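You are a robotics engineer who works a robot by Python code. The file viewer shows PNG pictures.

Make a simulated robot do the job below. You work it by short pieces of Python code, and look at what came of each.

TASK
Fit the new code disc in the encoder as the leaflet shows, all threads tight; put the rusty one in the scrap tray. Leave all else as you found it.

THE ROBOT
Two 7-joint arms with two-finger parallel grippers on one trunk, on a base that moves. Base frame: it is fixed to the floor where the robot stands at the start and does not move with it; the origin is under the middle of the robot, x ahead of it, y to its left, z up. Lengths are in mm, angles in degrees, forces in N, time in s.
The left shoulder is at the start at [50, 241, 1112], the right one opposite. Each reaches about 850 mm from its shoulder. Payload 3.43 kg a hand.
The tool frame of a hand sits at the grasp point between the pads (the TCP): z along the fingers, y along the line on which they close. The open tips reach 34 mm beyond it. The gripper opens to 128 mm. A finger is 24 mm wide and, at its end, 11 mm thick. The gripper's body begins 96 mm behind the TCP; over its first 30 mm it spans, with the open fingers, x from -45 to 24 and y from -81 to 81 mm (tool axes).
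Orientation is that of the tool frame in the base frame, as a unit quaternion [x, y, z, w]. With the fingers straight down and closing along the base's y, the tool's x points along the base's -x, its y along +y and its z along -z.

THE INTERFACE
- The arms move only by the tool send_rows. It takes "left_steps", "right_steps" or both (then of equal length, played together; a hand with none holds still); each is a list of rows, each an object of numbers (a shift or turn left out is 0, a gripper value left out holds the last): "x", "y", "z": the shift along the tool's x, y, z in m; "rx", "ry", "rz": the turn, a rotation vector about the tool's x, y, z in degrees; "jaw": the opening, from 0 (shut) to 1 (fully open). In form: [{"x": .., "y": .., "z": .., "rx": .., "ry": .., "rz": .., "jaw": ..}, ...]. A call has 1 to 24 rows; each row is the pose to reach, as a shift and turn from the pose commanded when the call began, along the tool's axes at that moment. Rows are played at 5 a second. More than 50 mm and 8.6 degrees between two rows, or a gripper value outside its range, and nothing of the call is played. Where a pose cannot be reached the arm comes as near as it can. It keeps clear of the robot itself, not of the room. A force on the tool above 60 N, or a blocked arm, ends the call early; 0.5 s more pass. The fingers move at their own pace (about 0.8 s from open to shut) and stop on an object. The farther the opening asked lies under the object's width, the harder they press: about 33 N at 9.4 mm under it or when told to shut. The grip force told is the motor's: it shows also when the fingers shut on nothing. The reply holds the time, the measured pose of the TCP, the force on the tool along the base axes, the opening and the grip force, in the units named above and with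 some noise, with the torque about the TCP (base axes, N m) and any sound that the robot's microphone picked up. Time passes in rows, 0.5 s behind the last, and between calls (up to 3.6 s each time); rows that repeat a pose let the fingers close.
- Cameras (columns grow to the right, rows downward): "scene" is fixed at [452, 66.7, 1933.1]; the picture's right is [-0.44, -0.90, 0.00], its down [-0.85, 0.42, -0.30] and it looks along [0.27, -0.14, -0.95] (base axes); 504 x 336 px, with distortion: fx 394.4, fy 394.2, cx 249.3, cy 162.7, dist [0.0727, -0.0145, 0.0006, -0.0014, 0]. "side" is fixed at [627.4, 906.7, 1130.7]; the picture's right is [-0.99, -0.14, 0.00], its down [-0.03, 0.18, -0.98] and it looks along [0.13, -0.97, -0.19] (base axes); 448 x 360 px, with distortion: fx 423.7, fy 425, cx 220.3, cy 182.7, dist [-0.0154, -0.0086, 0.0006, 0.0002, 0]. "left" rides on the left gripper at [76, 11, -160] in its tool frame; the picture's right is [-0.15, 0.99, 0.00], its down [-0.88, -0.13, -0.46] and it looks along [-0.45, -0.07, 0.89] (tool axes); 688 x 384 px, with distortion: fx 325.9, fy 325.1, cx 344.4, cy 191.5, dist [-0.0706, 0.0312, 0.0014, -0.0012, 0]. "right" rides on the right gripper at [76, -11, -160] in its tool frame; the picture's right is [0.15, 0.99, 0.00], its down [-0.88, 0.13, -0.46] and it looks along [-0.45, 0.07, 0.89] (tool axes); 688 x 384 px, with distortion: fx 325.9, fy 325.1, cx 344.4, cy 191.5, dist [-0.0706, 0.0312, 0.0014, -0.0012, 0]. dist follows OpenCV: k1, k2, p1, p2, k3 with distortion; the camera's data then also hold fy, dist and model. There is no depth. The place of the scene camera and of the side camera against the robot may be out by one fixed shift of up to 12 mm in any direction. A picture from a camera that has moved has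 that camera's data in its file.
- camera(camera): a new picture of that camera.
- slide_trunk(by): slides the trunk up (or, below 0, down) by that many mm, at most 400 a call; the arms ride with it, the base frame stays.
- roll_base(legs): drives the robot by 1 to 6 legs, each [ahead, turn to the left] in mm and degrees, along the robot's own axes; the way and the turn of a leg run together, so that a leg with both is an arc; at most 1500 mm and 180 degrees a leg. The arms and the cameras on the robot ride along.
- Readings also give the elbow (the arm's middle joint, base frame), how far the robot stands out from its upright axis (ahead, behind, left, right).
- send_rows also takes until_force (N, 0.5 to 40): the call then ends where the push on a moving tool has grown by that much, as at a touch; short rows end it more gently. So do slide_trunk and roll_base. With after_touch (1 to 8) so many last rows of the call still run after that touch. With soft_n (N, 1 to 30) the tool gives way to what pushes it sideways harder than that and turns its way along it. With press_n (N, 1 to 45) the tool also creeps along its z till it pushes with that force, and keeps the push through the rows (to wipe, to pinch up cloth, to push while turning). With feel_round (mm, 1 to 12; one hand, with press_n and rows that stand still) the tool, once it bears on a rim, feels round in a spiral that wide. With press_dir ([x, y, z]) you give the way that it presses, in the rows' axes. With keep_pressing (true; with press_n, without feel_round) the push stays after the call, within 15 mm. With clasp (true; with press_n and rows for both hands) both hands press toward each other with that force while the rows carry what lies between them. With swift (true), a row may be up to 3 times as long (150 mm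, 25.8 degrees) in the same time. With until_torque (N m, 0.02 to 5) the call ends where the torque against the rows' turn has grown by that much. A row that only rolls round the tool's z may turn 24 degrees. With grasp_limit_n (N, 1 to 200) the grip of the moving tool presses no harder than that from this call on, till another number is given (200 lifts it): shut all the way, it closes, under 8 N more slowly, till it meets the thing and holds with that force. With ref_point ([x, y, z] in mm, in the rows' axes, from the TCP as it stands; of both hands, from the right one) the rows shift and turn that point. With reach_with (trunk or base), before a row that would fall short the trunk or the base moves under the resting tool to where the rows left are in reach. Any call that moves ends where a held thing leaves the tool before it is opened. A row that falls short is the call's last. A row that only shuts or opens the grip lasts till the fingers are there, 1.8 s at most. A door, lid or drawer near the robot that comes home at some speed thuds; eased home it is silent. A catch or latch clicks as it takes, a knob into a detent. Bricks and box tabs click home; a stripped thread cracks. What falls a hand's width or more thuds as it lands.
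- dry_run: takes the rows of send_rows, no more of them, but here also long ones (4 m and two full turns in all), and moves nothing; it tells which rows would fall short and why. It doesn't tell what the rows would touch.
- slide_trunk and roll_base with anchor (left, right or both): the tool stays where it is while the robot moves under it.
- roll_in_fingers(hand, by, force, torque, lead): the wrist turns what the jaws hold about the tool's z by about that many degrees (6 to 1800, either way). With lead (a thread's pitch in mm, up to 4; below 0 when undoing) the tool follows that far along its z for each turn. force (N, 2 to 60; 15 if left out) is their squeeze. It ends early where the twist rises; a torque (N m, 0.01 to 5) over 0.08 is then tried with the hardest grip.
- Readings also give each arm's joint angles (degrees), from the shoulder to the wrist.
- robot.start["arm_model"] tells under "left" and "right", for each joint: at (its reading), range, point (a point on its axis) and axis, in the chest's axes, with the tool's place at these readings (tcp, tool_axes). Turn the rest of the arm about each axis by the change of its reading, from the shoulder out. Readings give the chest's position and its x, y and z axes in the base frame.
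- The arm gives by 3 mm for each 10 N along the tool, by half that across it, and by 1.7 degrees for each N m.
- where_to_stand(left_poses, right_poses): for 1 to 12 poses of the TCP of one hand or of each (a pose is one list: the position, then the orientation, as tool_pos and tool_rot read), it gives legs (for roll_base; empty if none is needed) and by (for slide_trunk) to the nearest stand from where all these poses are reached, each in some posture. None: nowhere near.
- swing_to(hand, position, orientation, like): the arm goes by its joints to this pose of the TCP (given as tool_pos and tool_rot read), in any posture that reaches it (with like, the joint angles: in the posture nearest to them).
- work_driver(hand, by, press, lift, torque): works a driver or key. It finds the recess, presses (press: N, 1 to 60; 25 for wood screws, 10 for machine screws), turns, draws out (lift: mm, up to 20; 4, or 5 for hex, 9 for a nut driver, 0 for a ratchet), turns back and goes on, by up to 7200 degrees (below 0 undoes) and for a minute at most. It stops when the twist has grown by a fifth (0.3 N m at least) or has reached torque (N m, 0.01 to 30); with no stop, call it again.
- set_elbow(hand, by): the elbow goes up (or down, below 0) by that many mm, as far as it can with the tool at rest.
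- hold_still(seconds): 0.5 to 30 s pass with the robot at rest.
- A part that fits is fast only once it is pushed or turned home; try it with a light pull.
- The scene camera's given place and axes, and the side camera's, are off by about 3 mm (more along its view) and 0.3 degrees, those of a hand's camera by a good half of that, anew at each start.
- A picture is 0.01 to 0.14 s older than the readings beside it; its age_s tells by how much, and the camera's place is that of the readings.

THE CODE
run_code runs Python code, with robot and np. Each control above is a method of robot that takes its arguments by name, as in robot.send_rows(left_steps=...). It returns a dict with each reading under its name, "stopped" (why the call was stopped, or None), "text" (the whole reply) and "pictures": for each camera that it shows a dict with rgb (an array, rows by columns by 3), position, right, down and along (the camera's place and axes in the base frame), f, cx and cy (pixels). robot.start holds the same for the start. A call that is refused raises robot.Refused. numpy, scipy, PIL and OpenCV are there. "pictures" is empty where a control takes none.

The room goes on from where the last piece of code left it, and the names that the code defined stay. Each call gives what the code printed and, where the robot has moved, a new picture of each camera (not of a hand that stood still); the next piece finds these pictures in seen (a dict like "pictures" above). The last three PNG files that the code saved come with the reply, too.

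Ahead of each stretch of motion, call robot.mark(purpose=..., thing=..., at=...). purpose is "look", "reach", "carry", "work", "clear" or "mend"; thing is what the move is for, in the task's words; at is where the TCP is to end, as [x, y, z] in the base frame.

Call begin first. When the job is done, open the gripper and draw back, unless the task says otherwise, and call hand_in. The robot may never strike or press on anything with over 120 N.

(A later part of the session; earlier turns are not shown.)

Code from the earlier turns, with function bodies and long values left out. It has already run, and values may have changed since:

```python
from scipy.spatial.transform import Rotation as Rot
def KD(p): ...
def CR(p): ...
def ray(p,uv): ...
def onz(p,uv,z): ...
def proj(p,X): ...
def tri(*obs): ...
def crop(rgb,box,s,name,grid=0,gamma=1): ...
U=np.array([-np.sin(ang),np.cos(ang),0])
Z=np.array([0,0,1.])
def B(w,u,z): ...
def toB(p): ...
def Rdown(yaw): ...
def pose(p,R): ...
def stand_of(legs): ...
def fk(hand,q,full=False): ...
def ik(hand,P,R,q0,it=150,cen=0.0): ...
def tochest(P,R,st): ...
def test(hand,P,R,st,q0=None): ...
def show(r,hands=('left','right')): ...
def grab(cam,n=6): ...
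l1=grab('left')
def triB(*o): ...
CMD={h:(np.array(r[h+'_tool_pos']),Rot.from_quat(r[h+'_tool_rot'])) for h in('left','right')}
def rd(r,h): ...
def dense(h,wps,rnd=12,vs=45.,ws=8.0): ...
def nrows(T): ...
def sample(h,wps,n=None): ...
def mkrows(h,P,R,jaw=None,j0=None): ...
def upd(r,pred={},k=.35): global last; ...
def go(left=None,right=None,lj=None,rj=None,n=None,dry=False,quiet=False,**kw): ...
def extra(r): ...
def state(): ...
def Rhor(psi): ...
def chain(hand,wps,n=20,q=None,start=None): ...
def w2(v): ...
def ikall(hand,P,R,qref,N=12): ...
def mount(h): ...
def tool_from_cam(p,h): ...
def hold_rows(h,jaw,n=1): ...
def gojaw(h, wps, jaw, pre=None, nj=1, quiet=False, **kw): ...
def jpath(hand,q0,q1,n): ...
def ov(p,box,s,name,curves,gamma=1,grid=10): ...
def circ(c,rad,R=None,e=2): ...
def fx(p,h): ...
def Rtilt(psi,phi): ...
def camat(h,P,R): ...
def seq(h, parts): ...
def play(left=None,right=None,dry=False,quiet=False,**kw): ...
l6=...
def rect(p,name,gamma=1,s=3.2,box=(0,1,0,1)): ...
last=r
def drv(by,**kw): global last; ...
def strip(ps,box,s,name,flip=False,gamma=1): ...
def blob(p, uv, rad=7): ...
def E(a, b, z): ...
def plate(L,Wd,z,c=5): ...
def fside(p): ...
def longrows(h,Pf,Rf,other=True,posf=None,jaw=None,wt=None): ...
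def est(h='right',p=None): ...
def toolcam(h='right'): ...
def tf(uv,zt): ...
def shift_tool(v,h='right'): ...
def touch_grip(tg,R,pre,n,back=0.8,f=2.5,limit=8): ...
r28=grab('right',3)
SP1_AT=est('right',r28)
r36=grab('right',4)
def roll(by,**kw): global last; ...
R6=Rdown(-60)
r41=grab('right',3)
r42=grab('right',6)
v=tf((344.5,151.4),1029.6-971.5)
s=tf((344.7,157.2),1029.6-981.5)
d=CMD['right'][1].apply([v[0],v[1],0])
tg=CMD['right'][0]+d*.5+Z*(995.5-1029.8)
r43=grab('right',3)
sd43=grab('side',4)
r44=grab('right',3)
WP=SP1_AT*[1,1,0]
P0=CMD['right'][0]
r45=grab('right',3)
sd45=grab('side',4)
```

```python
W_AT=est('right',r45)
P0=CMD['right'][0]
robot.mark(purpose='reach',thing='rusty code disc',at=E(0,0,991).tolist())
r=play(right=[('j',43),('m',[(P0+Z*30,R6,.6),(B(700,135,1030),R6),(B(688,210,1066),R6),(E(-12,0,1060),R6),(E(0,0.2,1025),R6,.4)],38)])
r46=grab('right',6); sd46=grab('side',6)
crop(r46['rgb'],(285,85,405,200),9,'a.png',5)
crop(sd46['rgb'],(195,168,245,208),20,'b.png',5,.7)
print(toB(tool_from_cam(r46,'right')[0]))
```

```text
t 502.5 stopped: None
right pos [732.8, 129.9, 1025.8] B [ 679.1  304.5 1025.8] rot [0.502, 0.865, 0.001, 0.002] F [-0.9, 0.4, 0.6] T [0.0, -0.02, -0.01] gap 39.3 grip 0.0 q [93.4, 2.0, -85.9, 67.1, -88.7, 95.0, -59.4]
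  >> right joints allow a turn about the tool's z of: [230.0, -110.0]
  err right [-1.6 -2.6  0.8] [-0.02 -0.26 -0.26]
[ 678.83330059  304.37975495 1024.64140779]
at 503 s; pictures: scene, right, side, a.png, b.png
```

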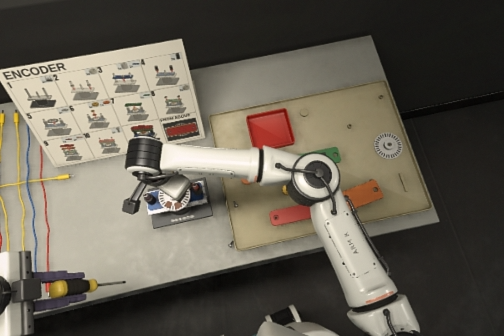

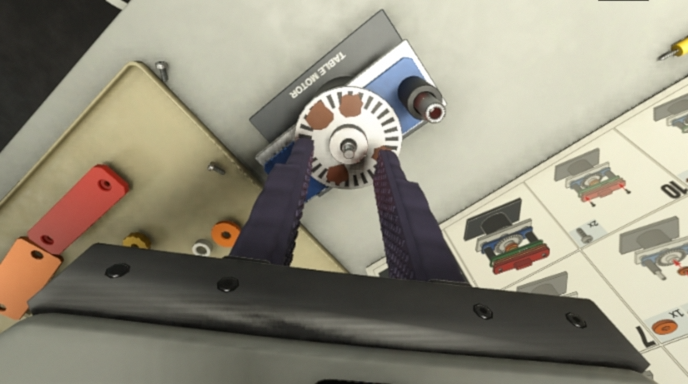

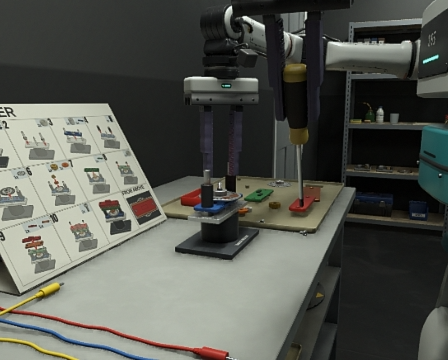

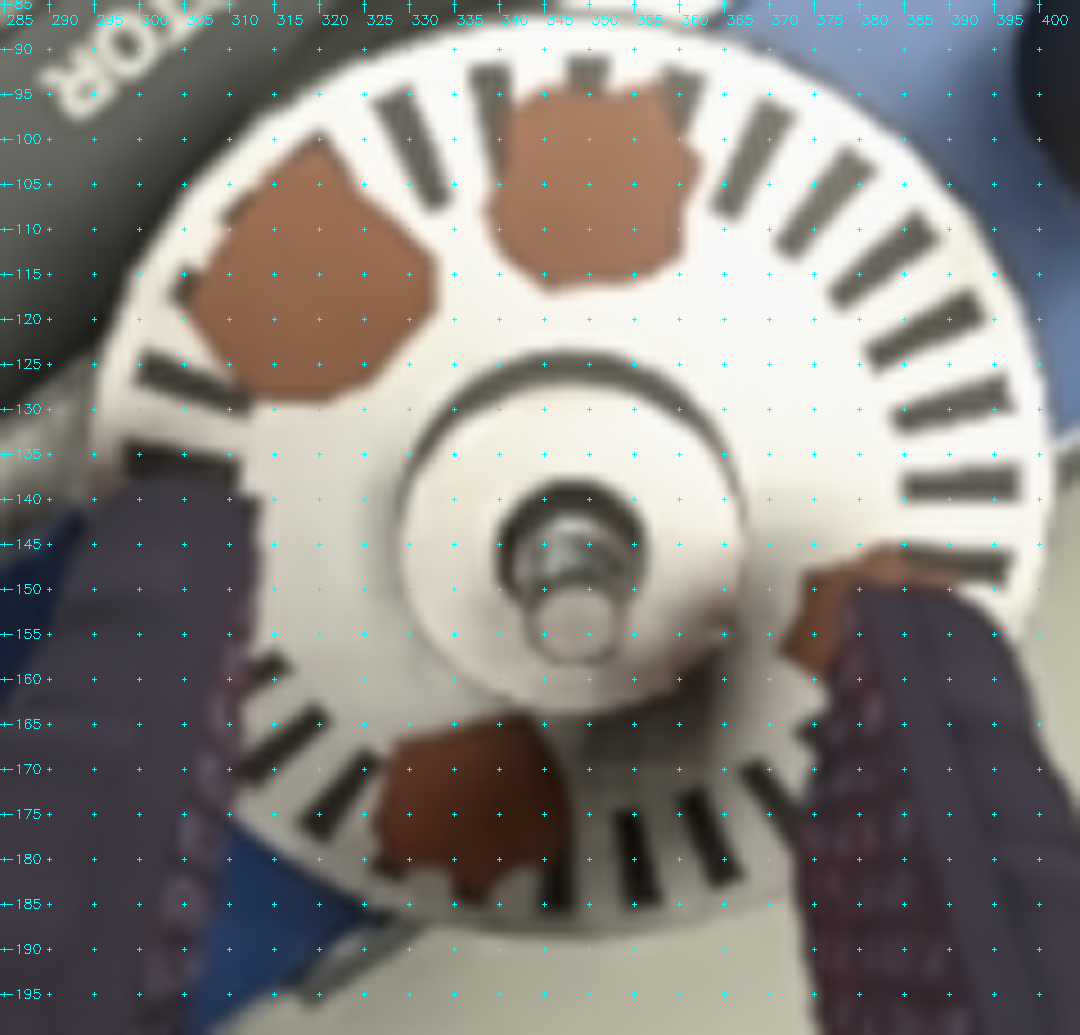

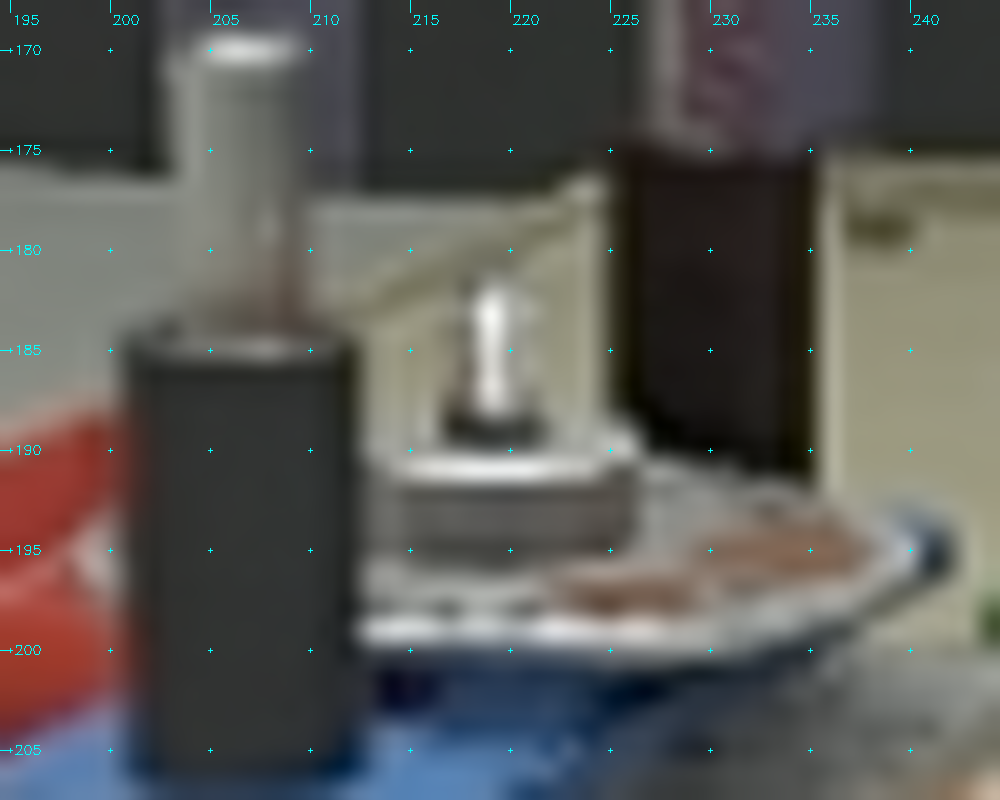

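```python
s=tf((348.4,153.8),1025.3-981.5); v=tf((348.2,145.7),1025.3-965.5); print(s,v,toB(CMD['right'][1].apply(s)),toB(CMD['right'][0]))
d=CMD['right'][1].apply([s[0],s[1],0])
tg=CMD['right'][0]+d*.8+Z*(990-1025.3)
r=play(right=[('m',[(tg+Z*8,R6,.4)],37)],quiet=True)
r=play(right=[('m',[(tg-Z*3,R6)],None,5)],until_force=2)
r47=grab('right',3)
crop(r47['rgb'],(300,120,390,200),10,'a.png',5)
print(toB(tool_from_cam(r47,'right')[0]))
```

```text
[ 1.03922295  2.88526681 43.8       ] [ 1.1523575   2.90509831 59.8       ] [  1.37950412   2.75870581 -43.79875865] [ 680.45649238  306.7105249  1025.12      ]
t 505.1 stopped: stopped in row 5 (right hand): the force on the tool changed by as much as was asked; the commanded pose now lies on the row's line, as far along as the tool got
right pos [735.2, 134.2, 987.8] B [680.4 309.3 987.8] rot [0.501, 0.866, 0.001, 0.001] F [0.7, -0.2, 0.5] T [0.03, 0.01, 0.0] gap 36.4 grip 0.0 q [90.1, 1.3, -88.0, 66.4, -90.9, 91.7, -59.7]
  >> right joints allow a turn about the tool's z of: [230.0, -110.0]
  >> stopped in row 5 (right hand): the force on the tool changed by as much as was asked; the commanded pose now lies on the row's line, as far along as the tool got
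  err right [-1.2  0.3  1. ] [ 0.04 -0.16 -0.1 ]
[679.85663517 308.83316189 988.49810998]
at 505 s; pictures: scene, right, side, a.png
```

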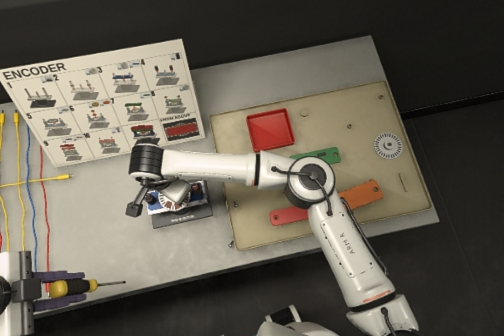

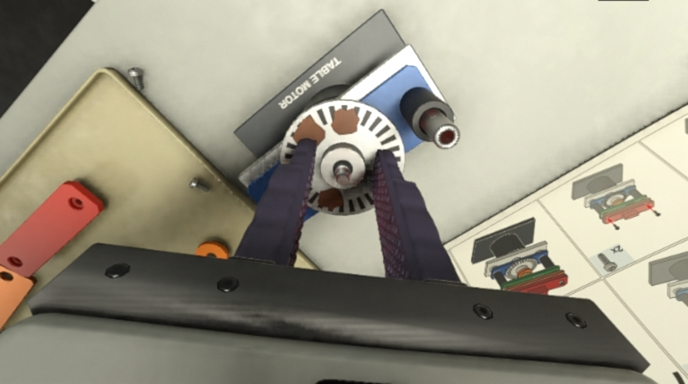

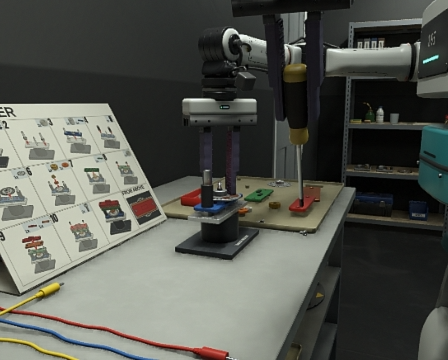

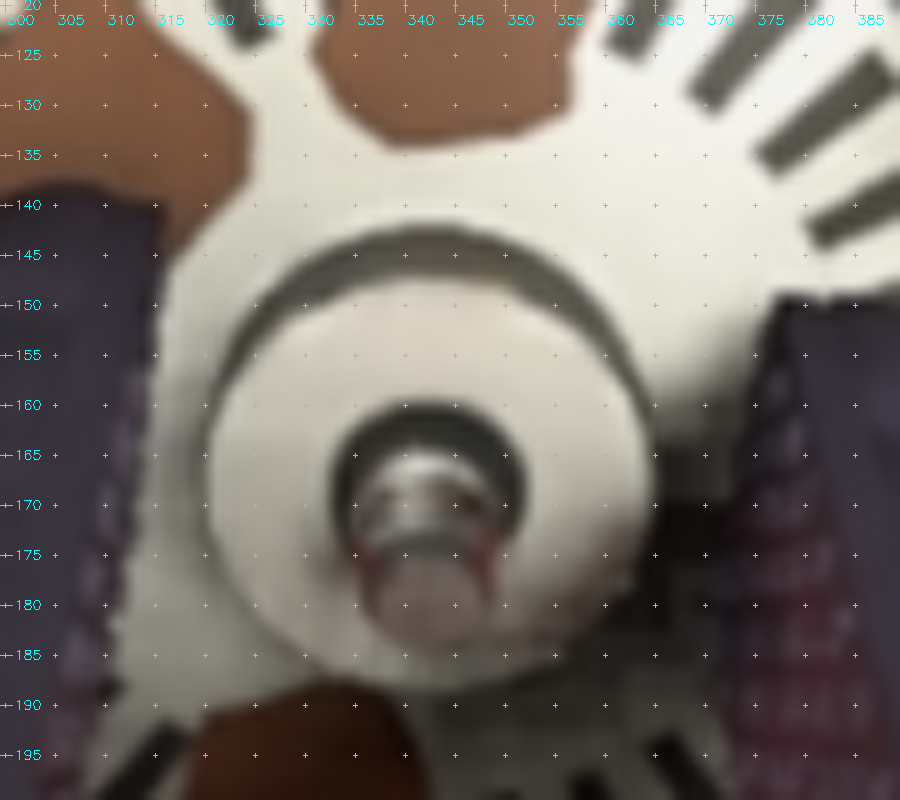

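```python
v=tf((342.2,168),24); print(v)
P0=shift_tool([v[0]*.7,v[1]*.7,0])+Z*.8
r=play(right=[('m',[(P0,R6)]),('j',0)],grasp_limit_n=6)
r48=grab('right',3); DISC_AT=CMD['right'][0].copy(); DISC_PIC=r48
robot.mark(purpose='carry',thing='rusty code disc',at=B(824,22,905).tolist())
P0=CMD['right'][0]
r=play(right=[('m',[(P0+Z*35,R6)],None,7)],until_force=4)
r49=grab('right',3); sd49=grab('side',4)
strip([r48,r49],(275,90,415,225),5,'a.png')
crop(sd49['rgb'],(195,160,245,208),20,'b.png',5,.7)
```

```text
[-1.35773014 -0.80773936 24.        ]
t 506.4 stopped: None
right pos [735.9, 131.3, 989.2] B [681.7 306.6 989.2] rot [0.497, 0.868, 0.001, -0.002] F [-0.8, 0.1, 0.2] T [-0.02, 0.03, -0.03] gap 27.7 grip 4.7 q [90.0, 1.5, -87.9, 66.2, -90.6, 91.8, -60.5]
  >> right joints allow a turn about the tool's z of: [230.0, -110.0]
  err right [ 1.1 -1.6  0.6] [0.21 0.14 0.41]
t 508.6 stopped: None
right pos [737.3, 132.0, 1024.9] B [ 682.9  307.6 1024.9] rot [0.497, 0.868, 0.001, -0.002] F [-0.1, 0.1, -0.9] T [0.01, 0.01, -0.01] gap 27.7 grip 4.4 q [93.4, 1.2, -85.9, 65.2, -88.5, 95.0, -61.0]
  >> right joints allow a turn about the tool's z of: [230.0, -110.0]
  err right [ 2.1 -0.3  1.2] [0.21 0.14 0.41]
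at 509 s; pictures: scene, right, side, a.png, b.png
```

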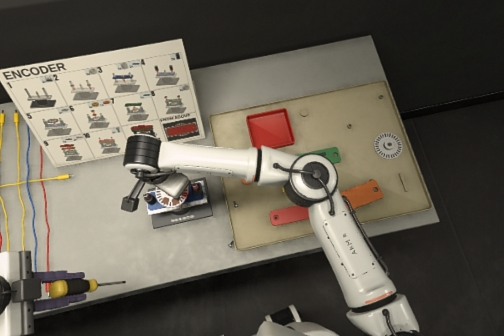

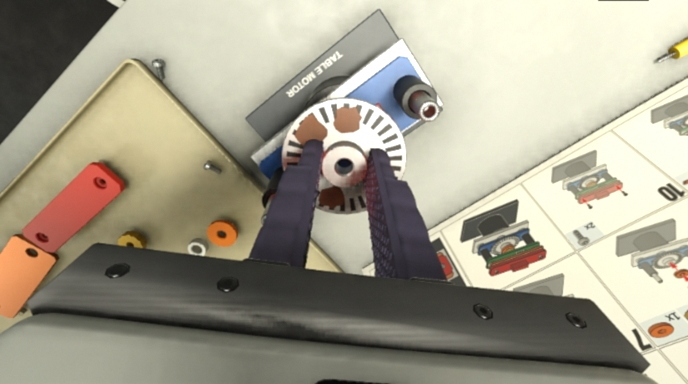

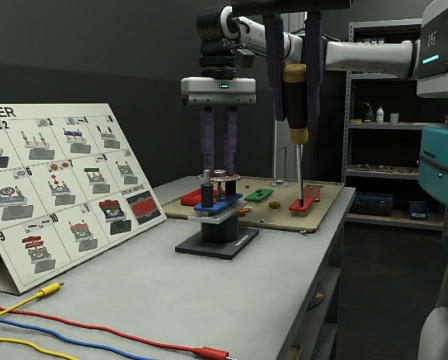

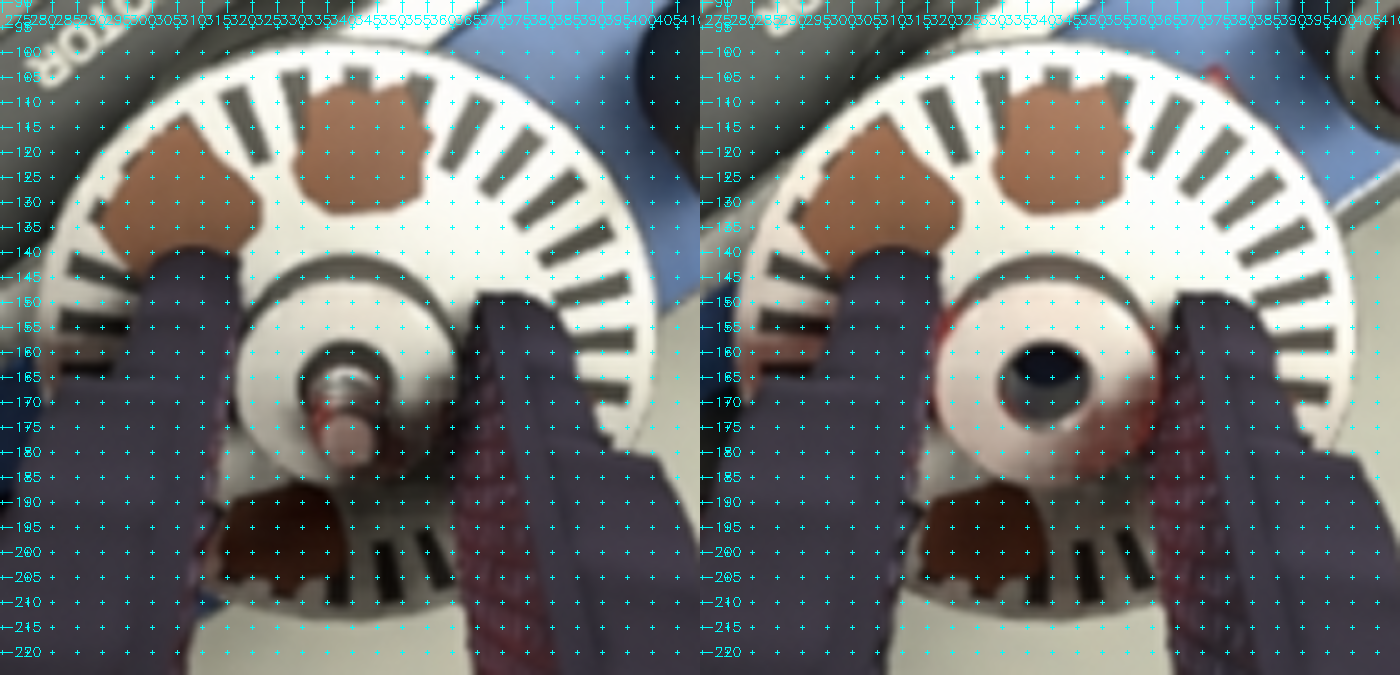

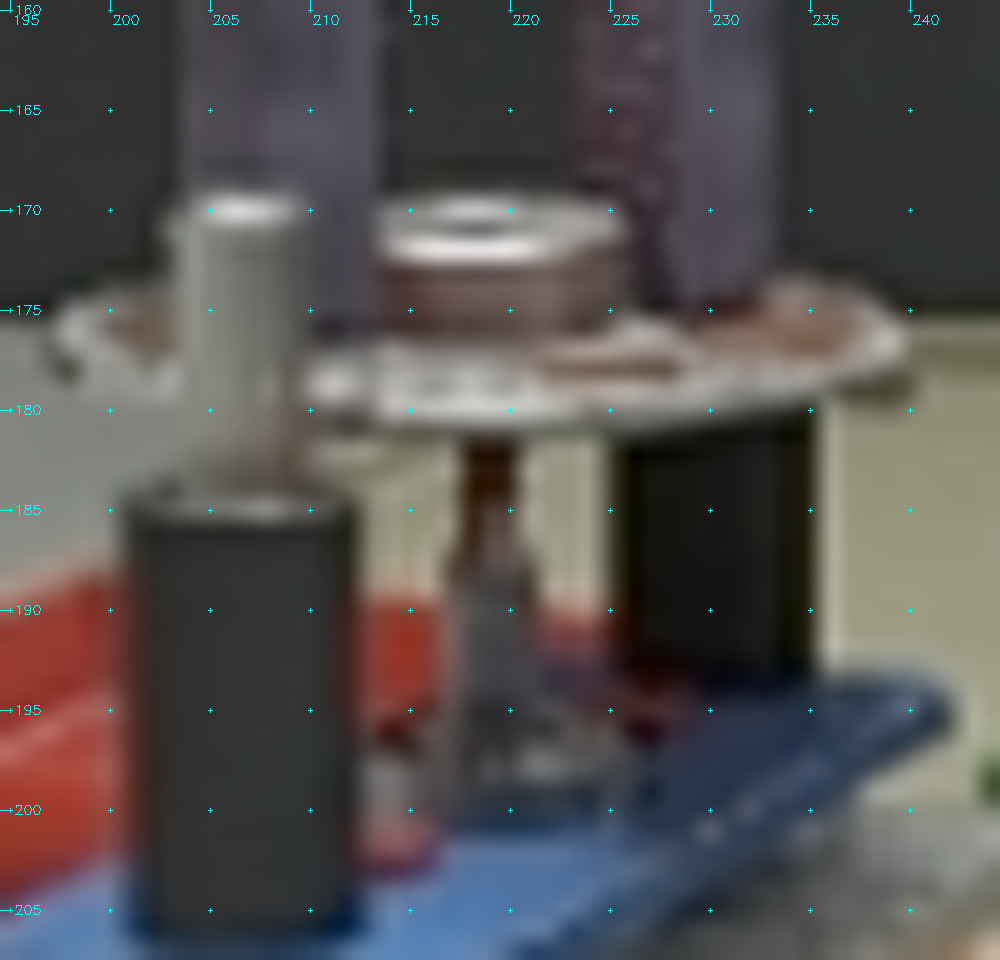

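```python
cs=[onz(fx(r36,'right'),(452,108),886),onz(fx(r36,'right'),(640,145),886),onz(fx(r28,'right'),(437,224),886),onz(fx(r28,'right'),(594,239),886)]
print([toB(c).round(0) for c in cs]); TR=np.mean(cs,0)*[1,1,0]; print(toB(TR))
TR=B(823,23,0)
P0=CMD['right'][0]
wp=[(P0+Z*40,R6,.5),(B(725,200,1066),R6,.9),(TR+Z*975+U*20,R6,.9),(TR+Z*935,R6,.7),(TR+Z*912,R6,.35)]
if play(right=[('m',wp)],dry=True):
    r=play(right=[('m',wp)])
    r50=grab('right',3)
```

```text
[array([772., -34., 886.]), array([890., -38., 886.]), array([768.,  89., 886.]), array([876.,  93., 886.])]
[826.39215667  27.47447908   0.        ]
rows 14 every row is in reach
t 511.9 stopped: None
right pos [804.6, -180.4, 911.0] B [824.3  21.  911. ] rot [0.497, 0.868, 0.001, -0.003] F [-0.1, 0.1, -1.1] T [0.0, 0.02, 0.01] gap 27.9 grip 4.0 q [82.3, 30.8, -88.0, 56.2, -94.2, 84.7, -99.7]
  >> right joints allow a turn about the tool's z of: [270.0, -70.0]
  err right [ 1.3 -2.  -1. ] [0.27 0.24 0.41]
at 512 s; pictures: scene, right, side
```

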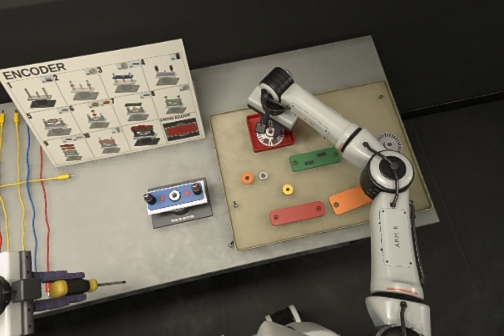

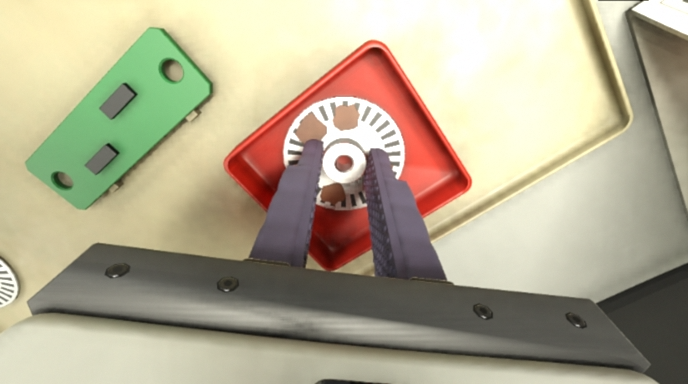

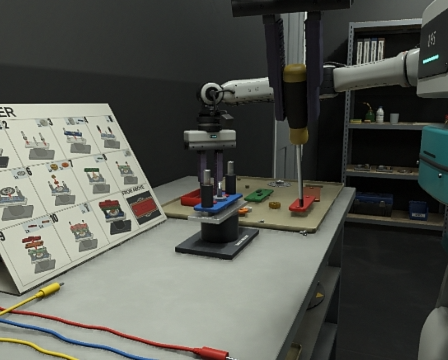

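```python
P0=CMD['right'][0]
r=play(right=[('m',[(P0-Z*10,R6)],None,4)],until_force=2)
r51=grab('right',3)
strip([r49,r50,r51],(275,90,415,225),4,'a.png')
```

```text
t 513.0 stopped: stopped in row 3 (right hand): the force on the tool changed by as much as was asked; the commanded pose now lies on the row's line, as far along as the tool got
right pos [804.8, -179.4, 911.2] B [824.3  22.1 911.2] rot [0.497, 0.868, 0.001, -0.002] F [0.0, 0.0, -2.2] T [-0.02, -0.01, -0.03] gap 27.9 grip 4.2 q [82.2, 30.5, -88.0, 55.9, -94.2, 84.6, -99.7]
  >> right joints allow a turn about the tool's z of: [270.0, -70.0]
  >> stopped in row 3 (right hand): the force on the tool changed by as much as was asked; the commanded pose now lies on the row's line, as far along as the tool got
  err right [ 1.1 -0.6  9.4] [0.21 0.14 0.41]
at 513 s; pictures: scene, side, a.png
```

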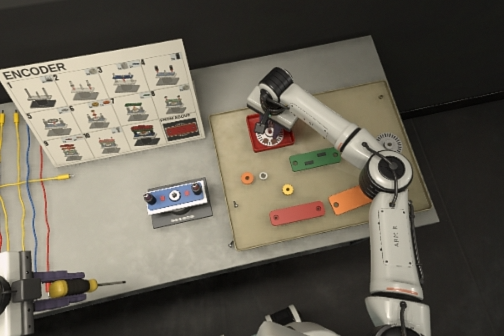

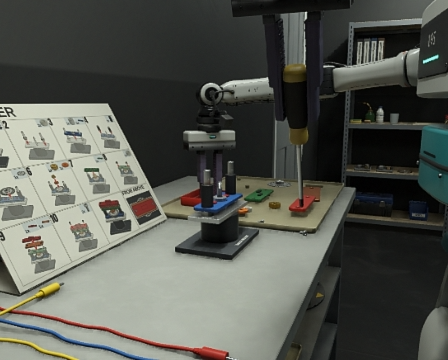

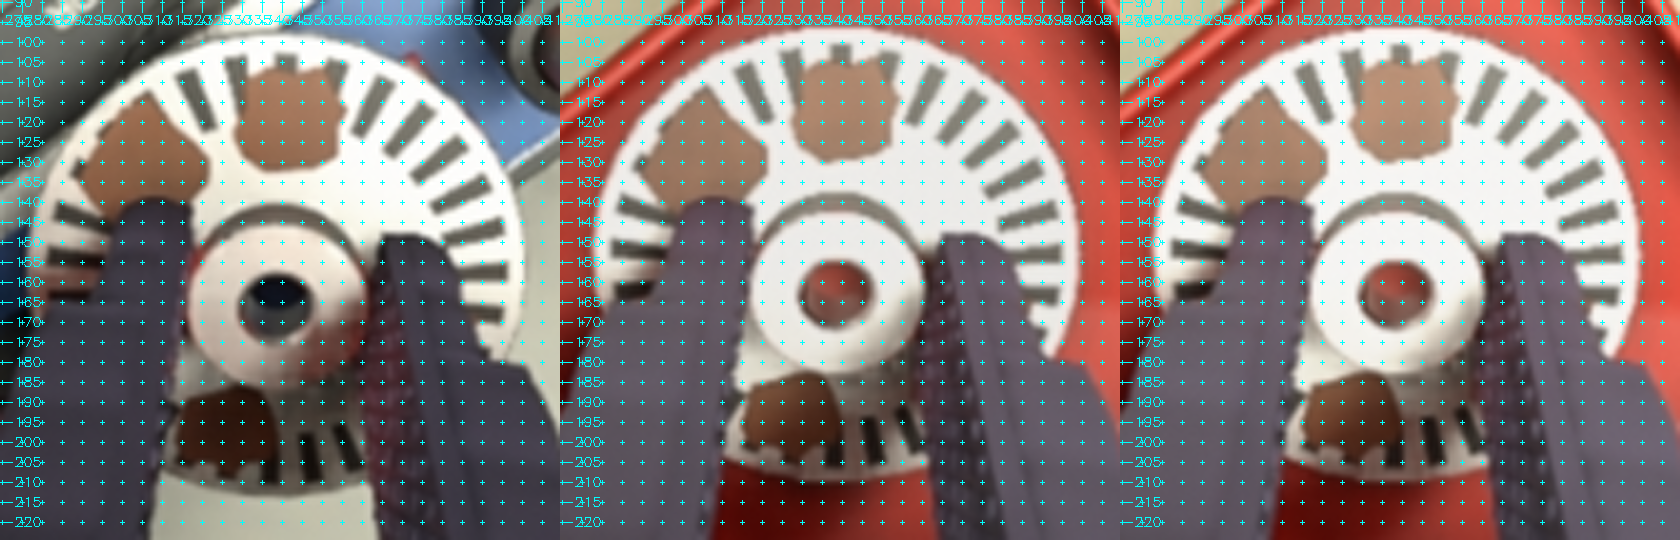

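```python
print(toB(onz(fx(l1,'left'),(20.2,199.8),877.5)),toB(onz(fx(l6,'left'),(21,158),877.5)))
ND=B(714,-297,0)
P0=CMD['right'][0]
robot.mark(purpose='reach',thing='new code disc',at=(ND+Z*902).tolist())
r=play(right=[('j',42),('m',[(P0+Z*45,R6,.6),(B(770,-140,975),R6),(ND+Z*960+U*15,R6,.9),(ND+Z*935,R6,.4)],42)])
r52=grab('right',6); sc52=grab('scene',6)
crop(r52['rgb'],(285,85,405,200),9,'a.png',5)
crop(sc52['rgb'],(235,95,315,165),10,'b.png')
print(toB(tool_from_cam(r52,'right')[0]))
```

```text
[ 711.90020589 -295.83917685  877.5       ] [ 711.57099825 -288.41831817  877.5       ]
t 516.4 stopped: None
right pos [616.6, -459.7, 935.1] B [ 710.  -295.6  935.1] rot [0.501, 0.866, -0.001, 0.001] F [0.6, 0.1, 0.0] T [0.0, -0.02, -0.05] gap 41.7 grip 0.1 q [79.8, 76.7, -85.0, 75.5, -91.1, 84.5, -125.9]
  >> right joints allow a turn about the tool's z of: [290.0, -40.0]
  err right [-4.   1.4  0.1] [-0.16 -0.04 -0.1 ]
[ 708.81024937 -294.75827238  933.61231051]
at 516 s; pictures: scene, right, side, a.png, b.png
```

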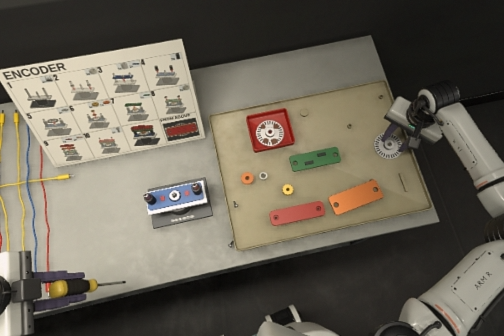

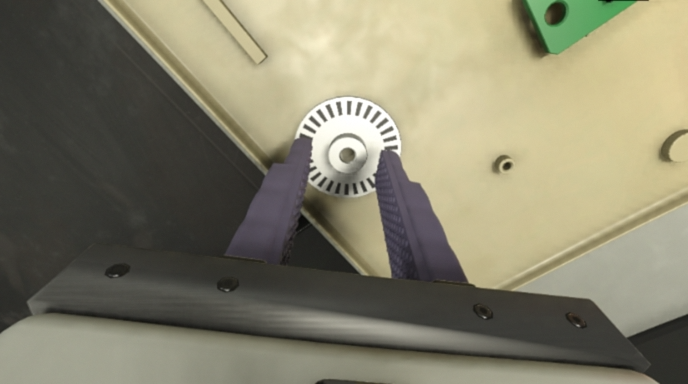

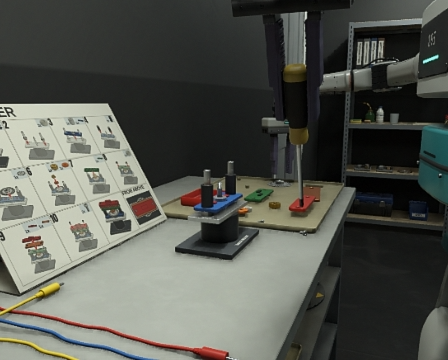

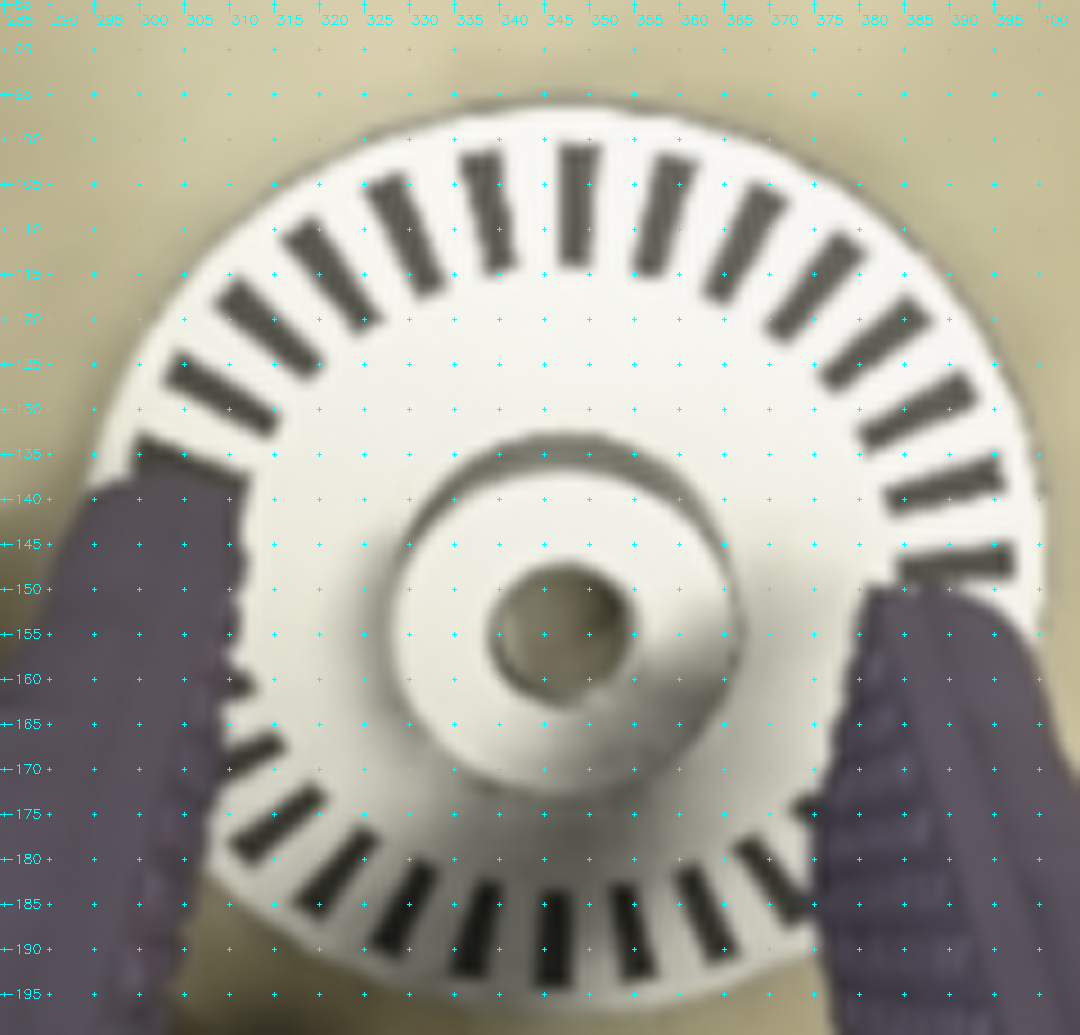

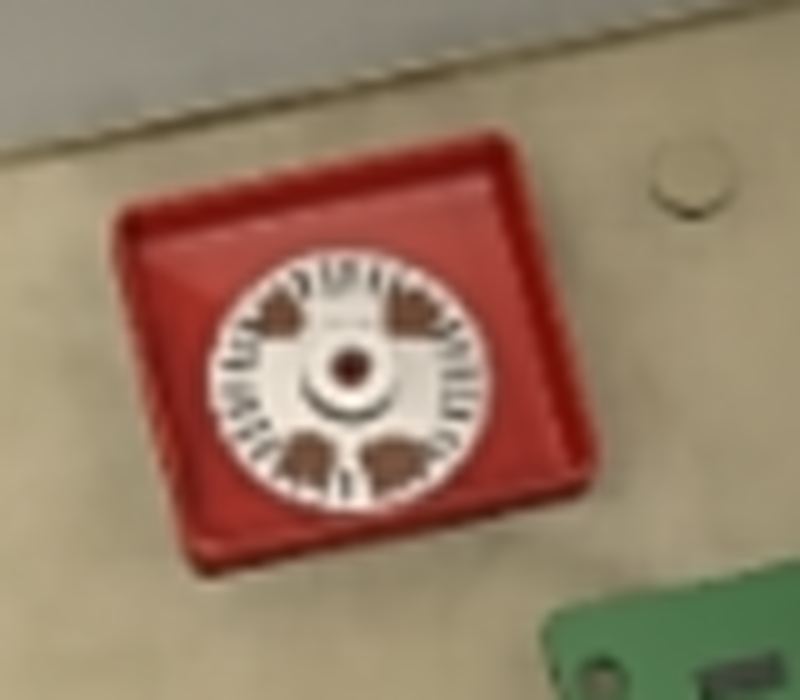

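```python
def upd(r,pred={},k=.15):
    global last
    last=r
    for h in('left','right'):
        if h+'_tool_pos' not in r: continue
        Pm,Rm=rd(r,h); Pp,Rp=pred.get(h,CMD[h]); st=r.get('stopped') or ''
        e=Pm-Pp; er=(Rm*Rp.inv()).as_rotvec(); F=np.linalg.norm(r[h+'_contact_force'])
        if st and h in pred and "row's line" in st and abs(e[2])>1.5*np.linalg.norm(e[:2])-3: CMD[h]=(np.array([Pp[0],Pp[1],Pm[2]]),Rp)
        elif np.linalg.norm(e)>6 or np.degrees(np.linalg.norm(er))>2 or (st and h in pred): CMD[h]=(Pm,Rm)
        else:
            kk=k if F<4 else 0
            CMD[h]=(Pp+kk*e,Rot.from_rotvec(kk*er)*Rp)
CMD['right']=(B(712.7,-296.5,935),R6)
v=tf((347,155),57); d=R6.apply([v[0],v[1],0]); print(v,toB(d))
tg=(est('right',r52)+d)*[1,1,0]+Z*901.5; print(toB(tg))
r=play(right=[('m',[(tg+Z*6,R6,.4)],38)],quiet=True)
r=play(right=[('m',[(tg-Z*4,R6)],None,5)],until_force=2)
r53=grab('right',3)
crop(r53['rgb'],(300,120,390,200),10,'a.png',5)
```

```text
[-4.87861362  2.93789458 57.        ] [ 5.50486901 -1.4589423   0.        ]
[ 714.91644646 -296.65665307  901.5       ]
t 518.8 stopped: stopped in row 5 (right hand): the force on the tool changed by as much as was asked; the commanded pose now lies on the row's line, as far along as the tool got
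right pos [620.1, -461.2, 901.1] B [ 713.8 -296.2  901.1] rot [0.501, 0.866, -0.001, 0.001] F [1.1, 0.2, 0.4] T [0.01, -0.02, 0.02] gap 38.7 grip 0.0 q [75.9, 74.7, -86.1, 72.5, -90.8, 79.6, -126.9]
  >> right joints allow a turn about the tool's z of: [290.0, -40.0]
  >> stopped in row 5 (right hand): the force on the tool changed by as much as was asked; the commanded pose now lies on the row's line, as far along as the tool got
  err right [-1.1  0.4  3.6] [-0.16 -0.04 -0.1 ]
at 519 s; pictures: scene, right, side, a.png
```

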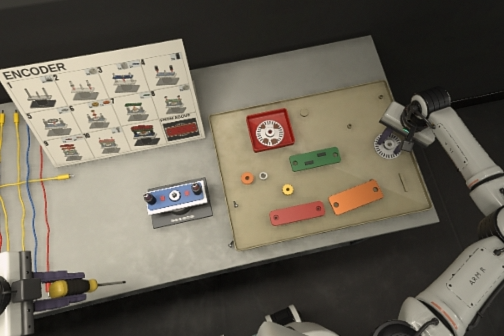

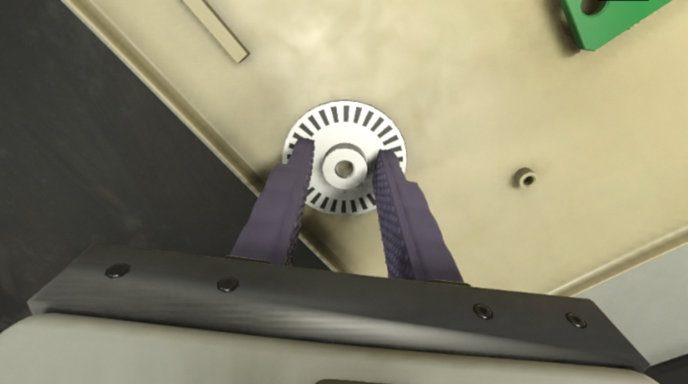

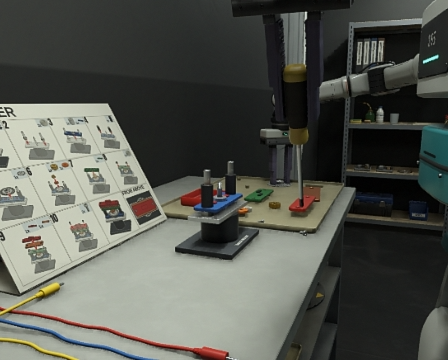

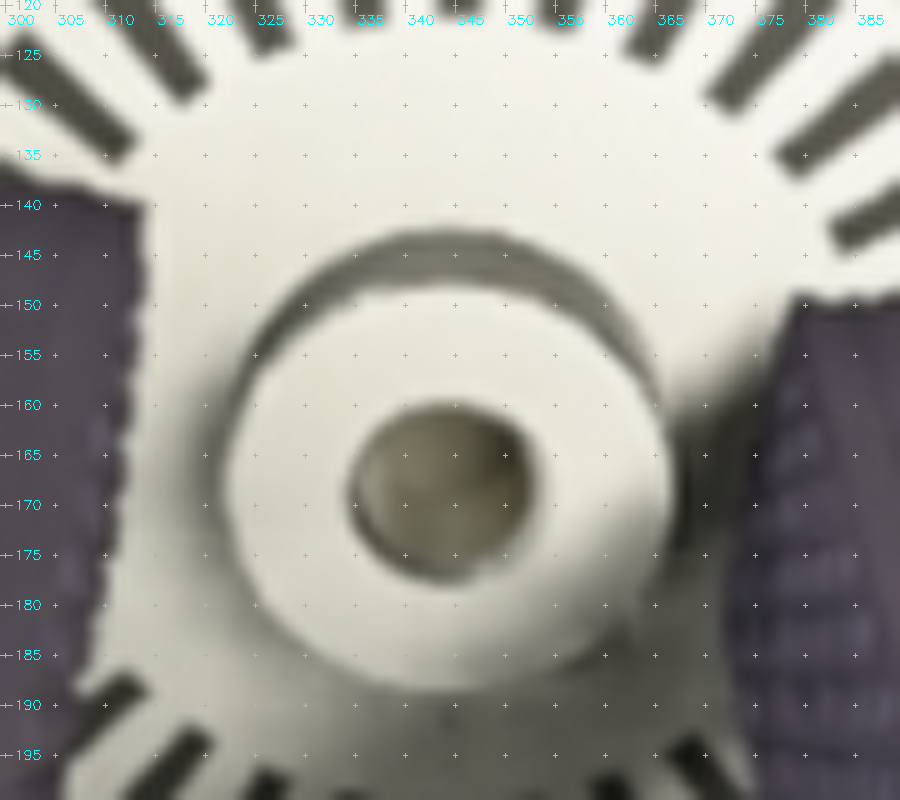

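```python
P0=shift_tool([-1.0,0,0])+Z*.5
r=play(right=[('m',[(P0,R6)]),('j',0)],grasp_limit_n=14)
r54=grab('right',3)
robot.mark(purpose='carry',thing='new code disc',at=E(0,0,989).tolist())
P0=CMD['right'][0]
r=play(right=[('m',[(P0+Z*25,R6,.35),(B(700,-170,955),R6,.7)])])
r55=grab('right',3)
strip([r54,r55],(275,90,415,225),5,'a.png')
```

```text
t 520.1 stopped: None
right pos [620.2, -461.4, 902.5] B [ 713.9 -296.4  902.5] rot [0.501, 0.866, -0.001, 0.001] F [-0.3, 0.5, 0.5] T [-0.01, -0.07, -0.02] gap 27.8 grip 13.2 q [75.9, 74.9, -86.0, 72.5, -90.7, 79.7, -127.1]
  >> right joints allow a turn about the tool's z of: [290.0, -40.0]
  err right [-1.7  1.   0.9] [-0.16 -0.04 -0.1 ]
t 521.9 stopped: None
right pos [636.4, -333.7, 956.3] B [ 698.5 -168.6  956.3] rot [0.501, 0.866, -0.001, 0.001] F [-0.6, 0.3, -2.3] T [0.01, -0.01, 0.02] gap 27.7 grip 13.0 q [80.0, 72.4, -81.5, 94.4, -93.3, 89.2, -102.7]
  >> right joints allow a turn about the tool's z of: [270.0, -70.0]
  err right [-1.5  1.4  1.3] [-0.16 -0.04 -0.1 ]
at 522 s; pictures: scene, right, side, a.png
```

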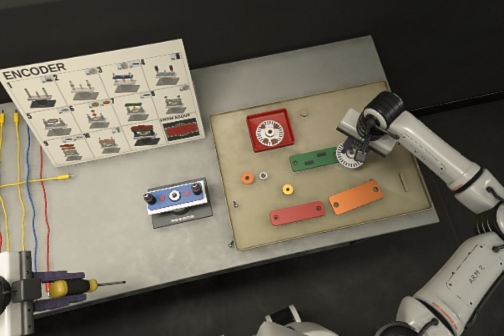

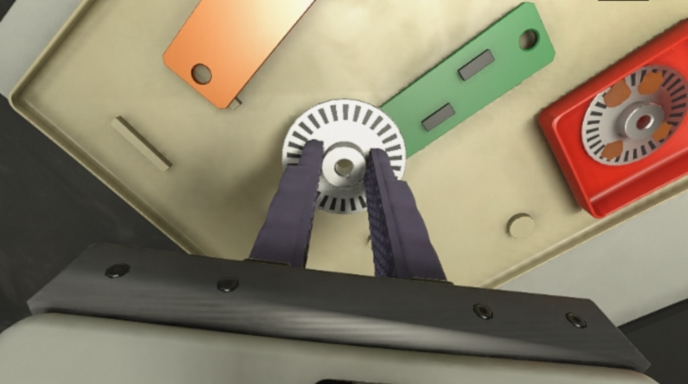

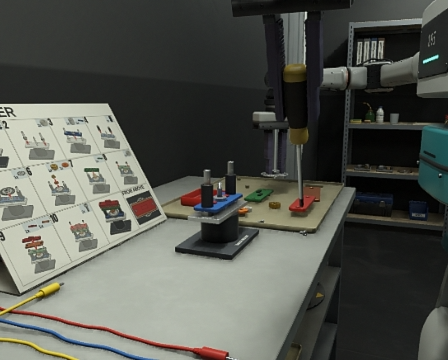

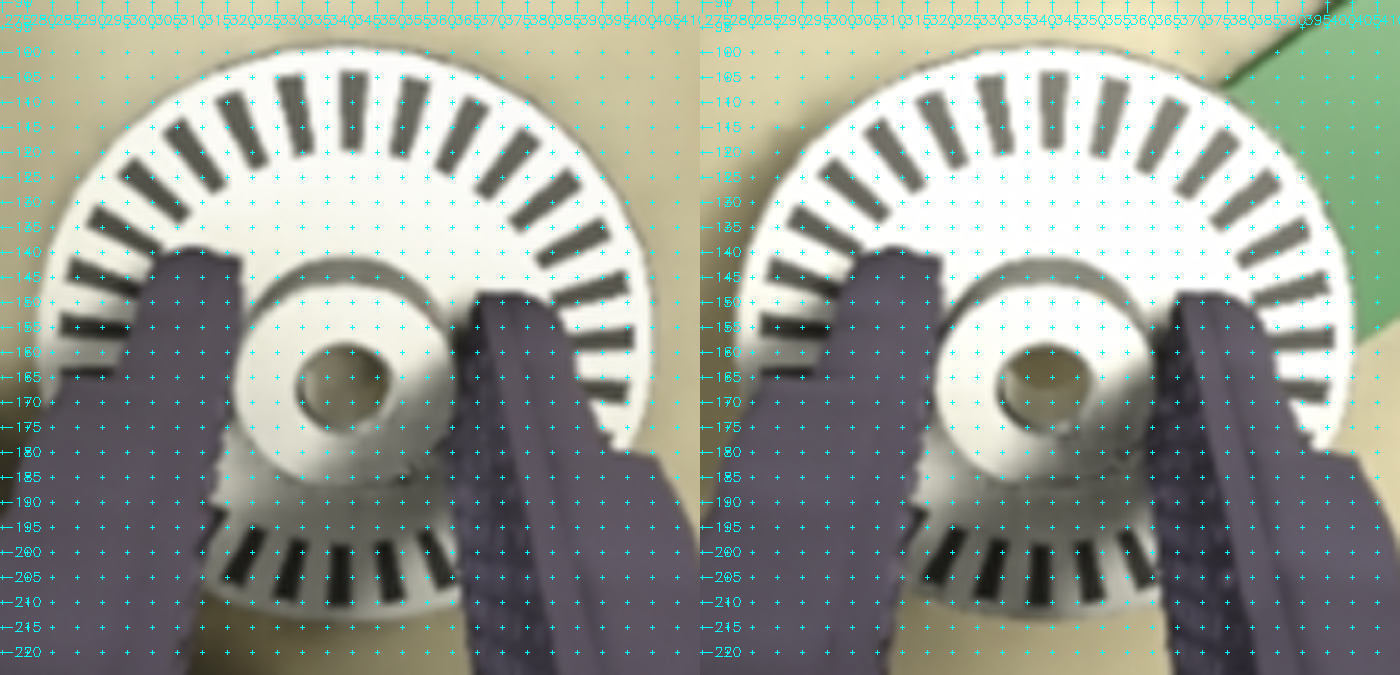

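```python
tg=E(0.2,0.3,1025)
r=play(right=[('m',[(B(690,120,1058),R6,.75),(B(684,200,1068),R6,.8),(E(-8,0,1067),R6,.7),(tg+Z*30,R6,.35),(tg,R6,.25)])])
r56=grab('right',4); sd56=grab('side',4)
strip([r46,r49,r56],(400,85,455,135),9,'a.png')
strip([r55,r56],(315,140,375,195),10,'b.png')
crop(sd56['rgb'],(195,160,245,208),20,'c.png',5,.7)
print(toB(tool_from_cam(r56,'right')[0]))
```

```text
t 526.4 stopped: None
right pos [738.1, 133.1, 1024.7] B [ 683.4  308.9 1024.7] rot [0.501, 0.866, -0.001, 0.001] F [0.5, -0.4, -0.7] T [0.02, -0.02, 0.0] gap 27.7 grip 13.4 q [91.7, 0.4, -83.6, 64.3, -91.4, 96.6, -60.8]
  >> right joints allow a turn about the tool's z of: [230.0, -110.0]
  err right [ 2.6  1.6 -0.3] [-0.16 -0.04 -0.1 ]
[ 681.89546192  308.85648868 1024.4636309 ]
at 526 s; pictures: scene, right, side, a.png, b.png, c.png
```

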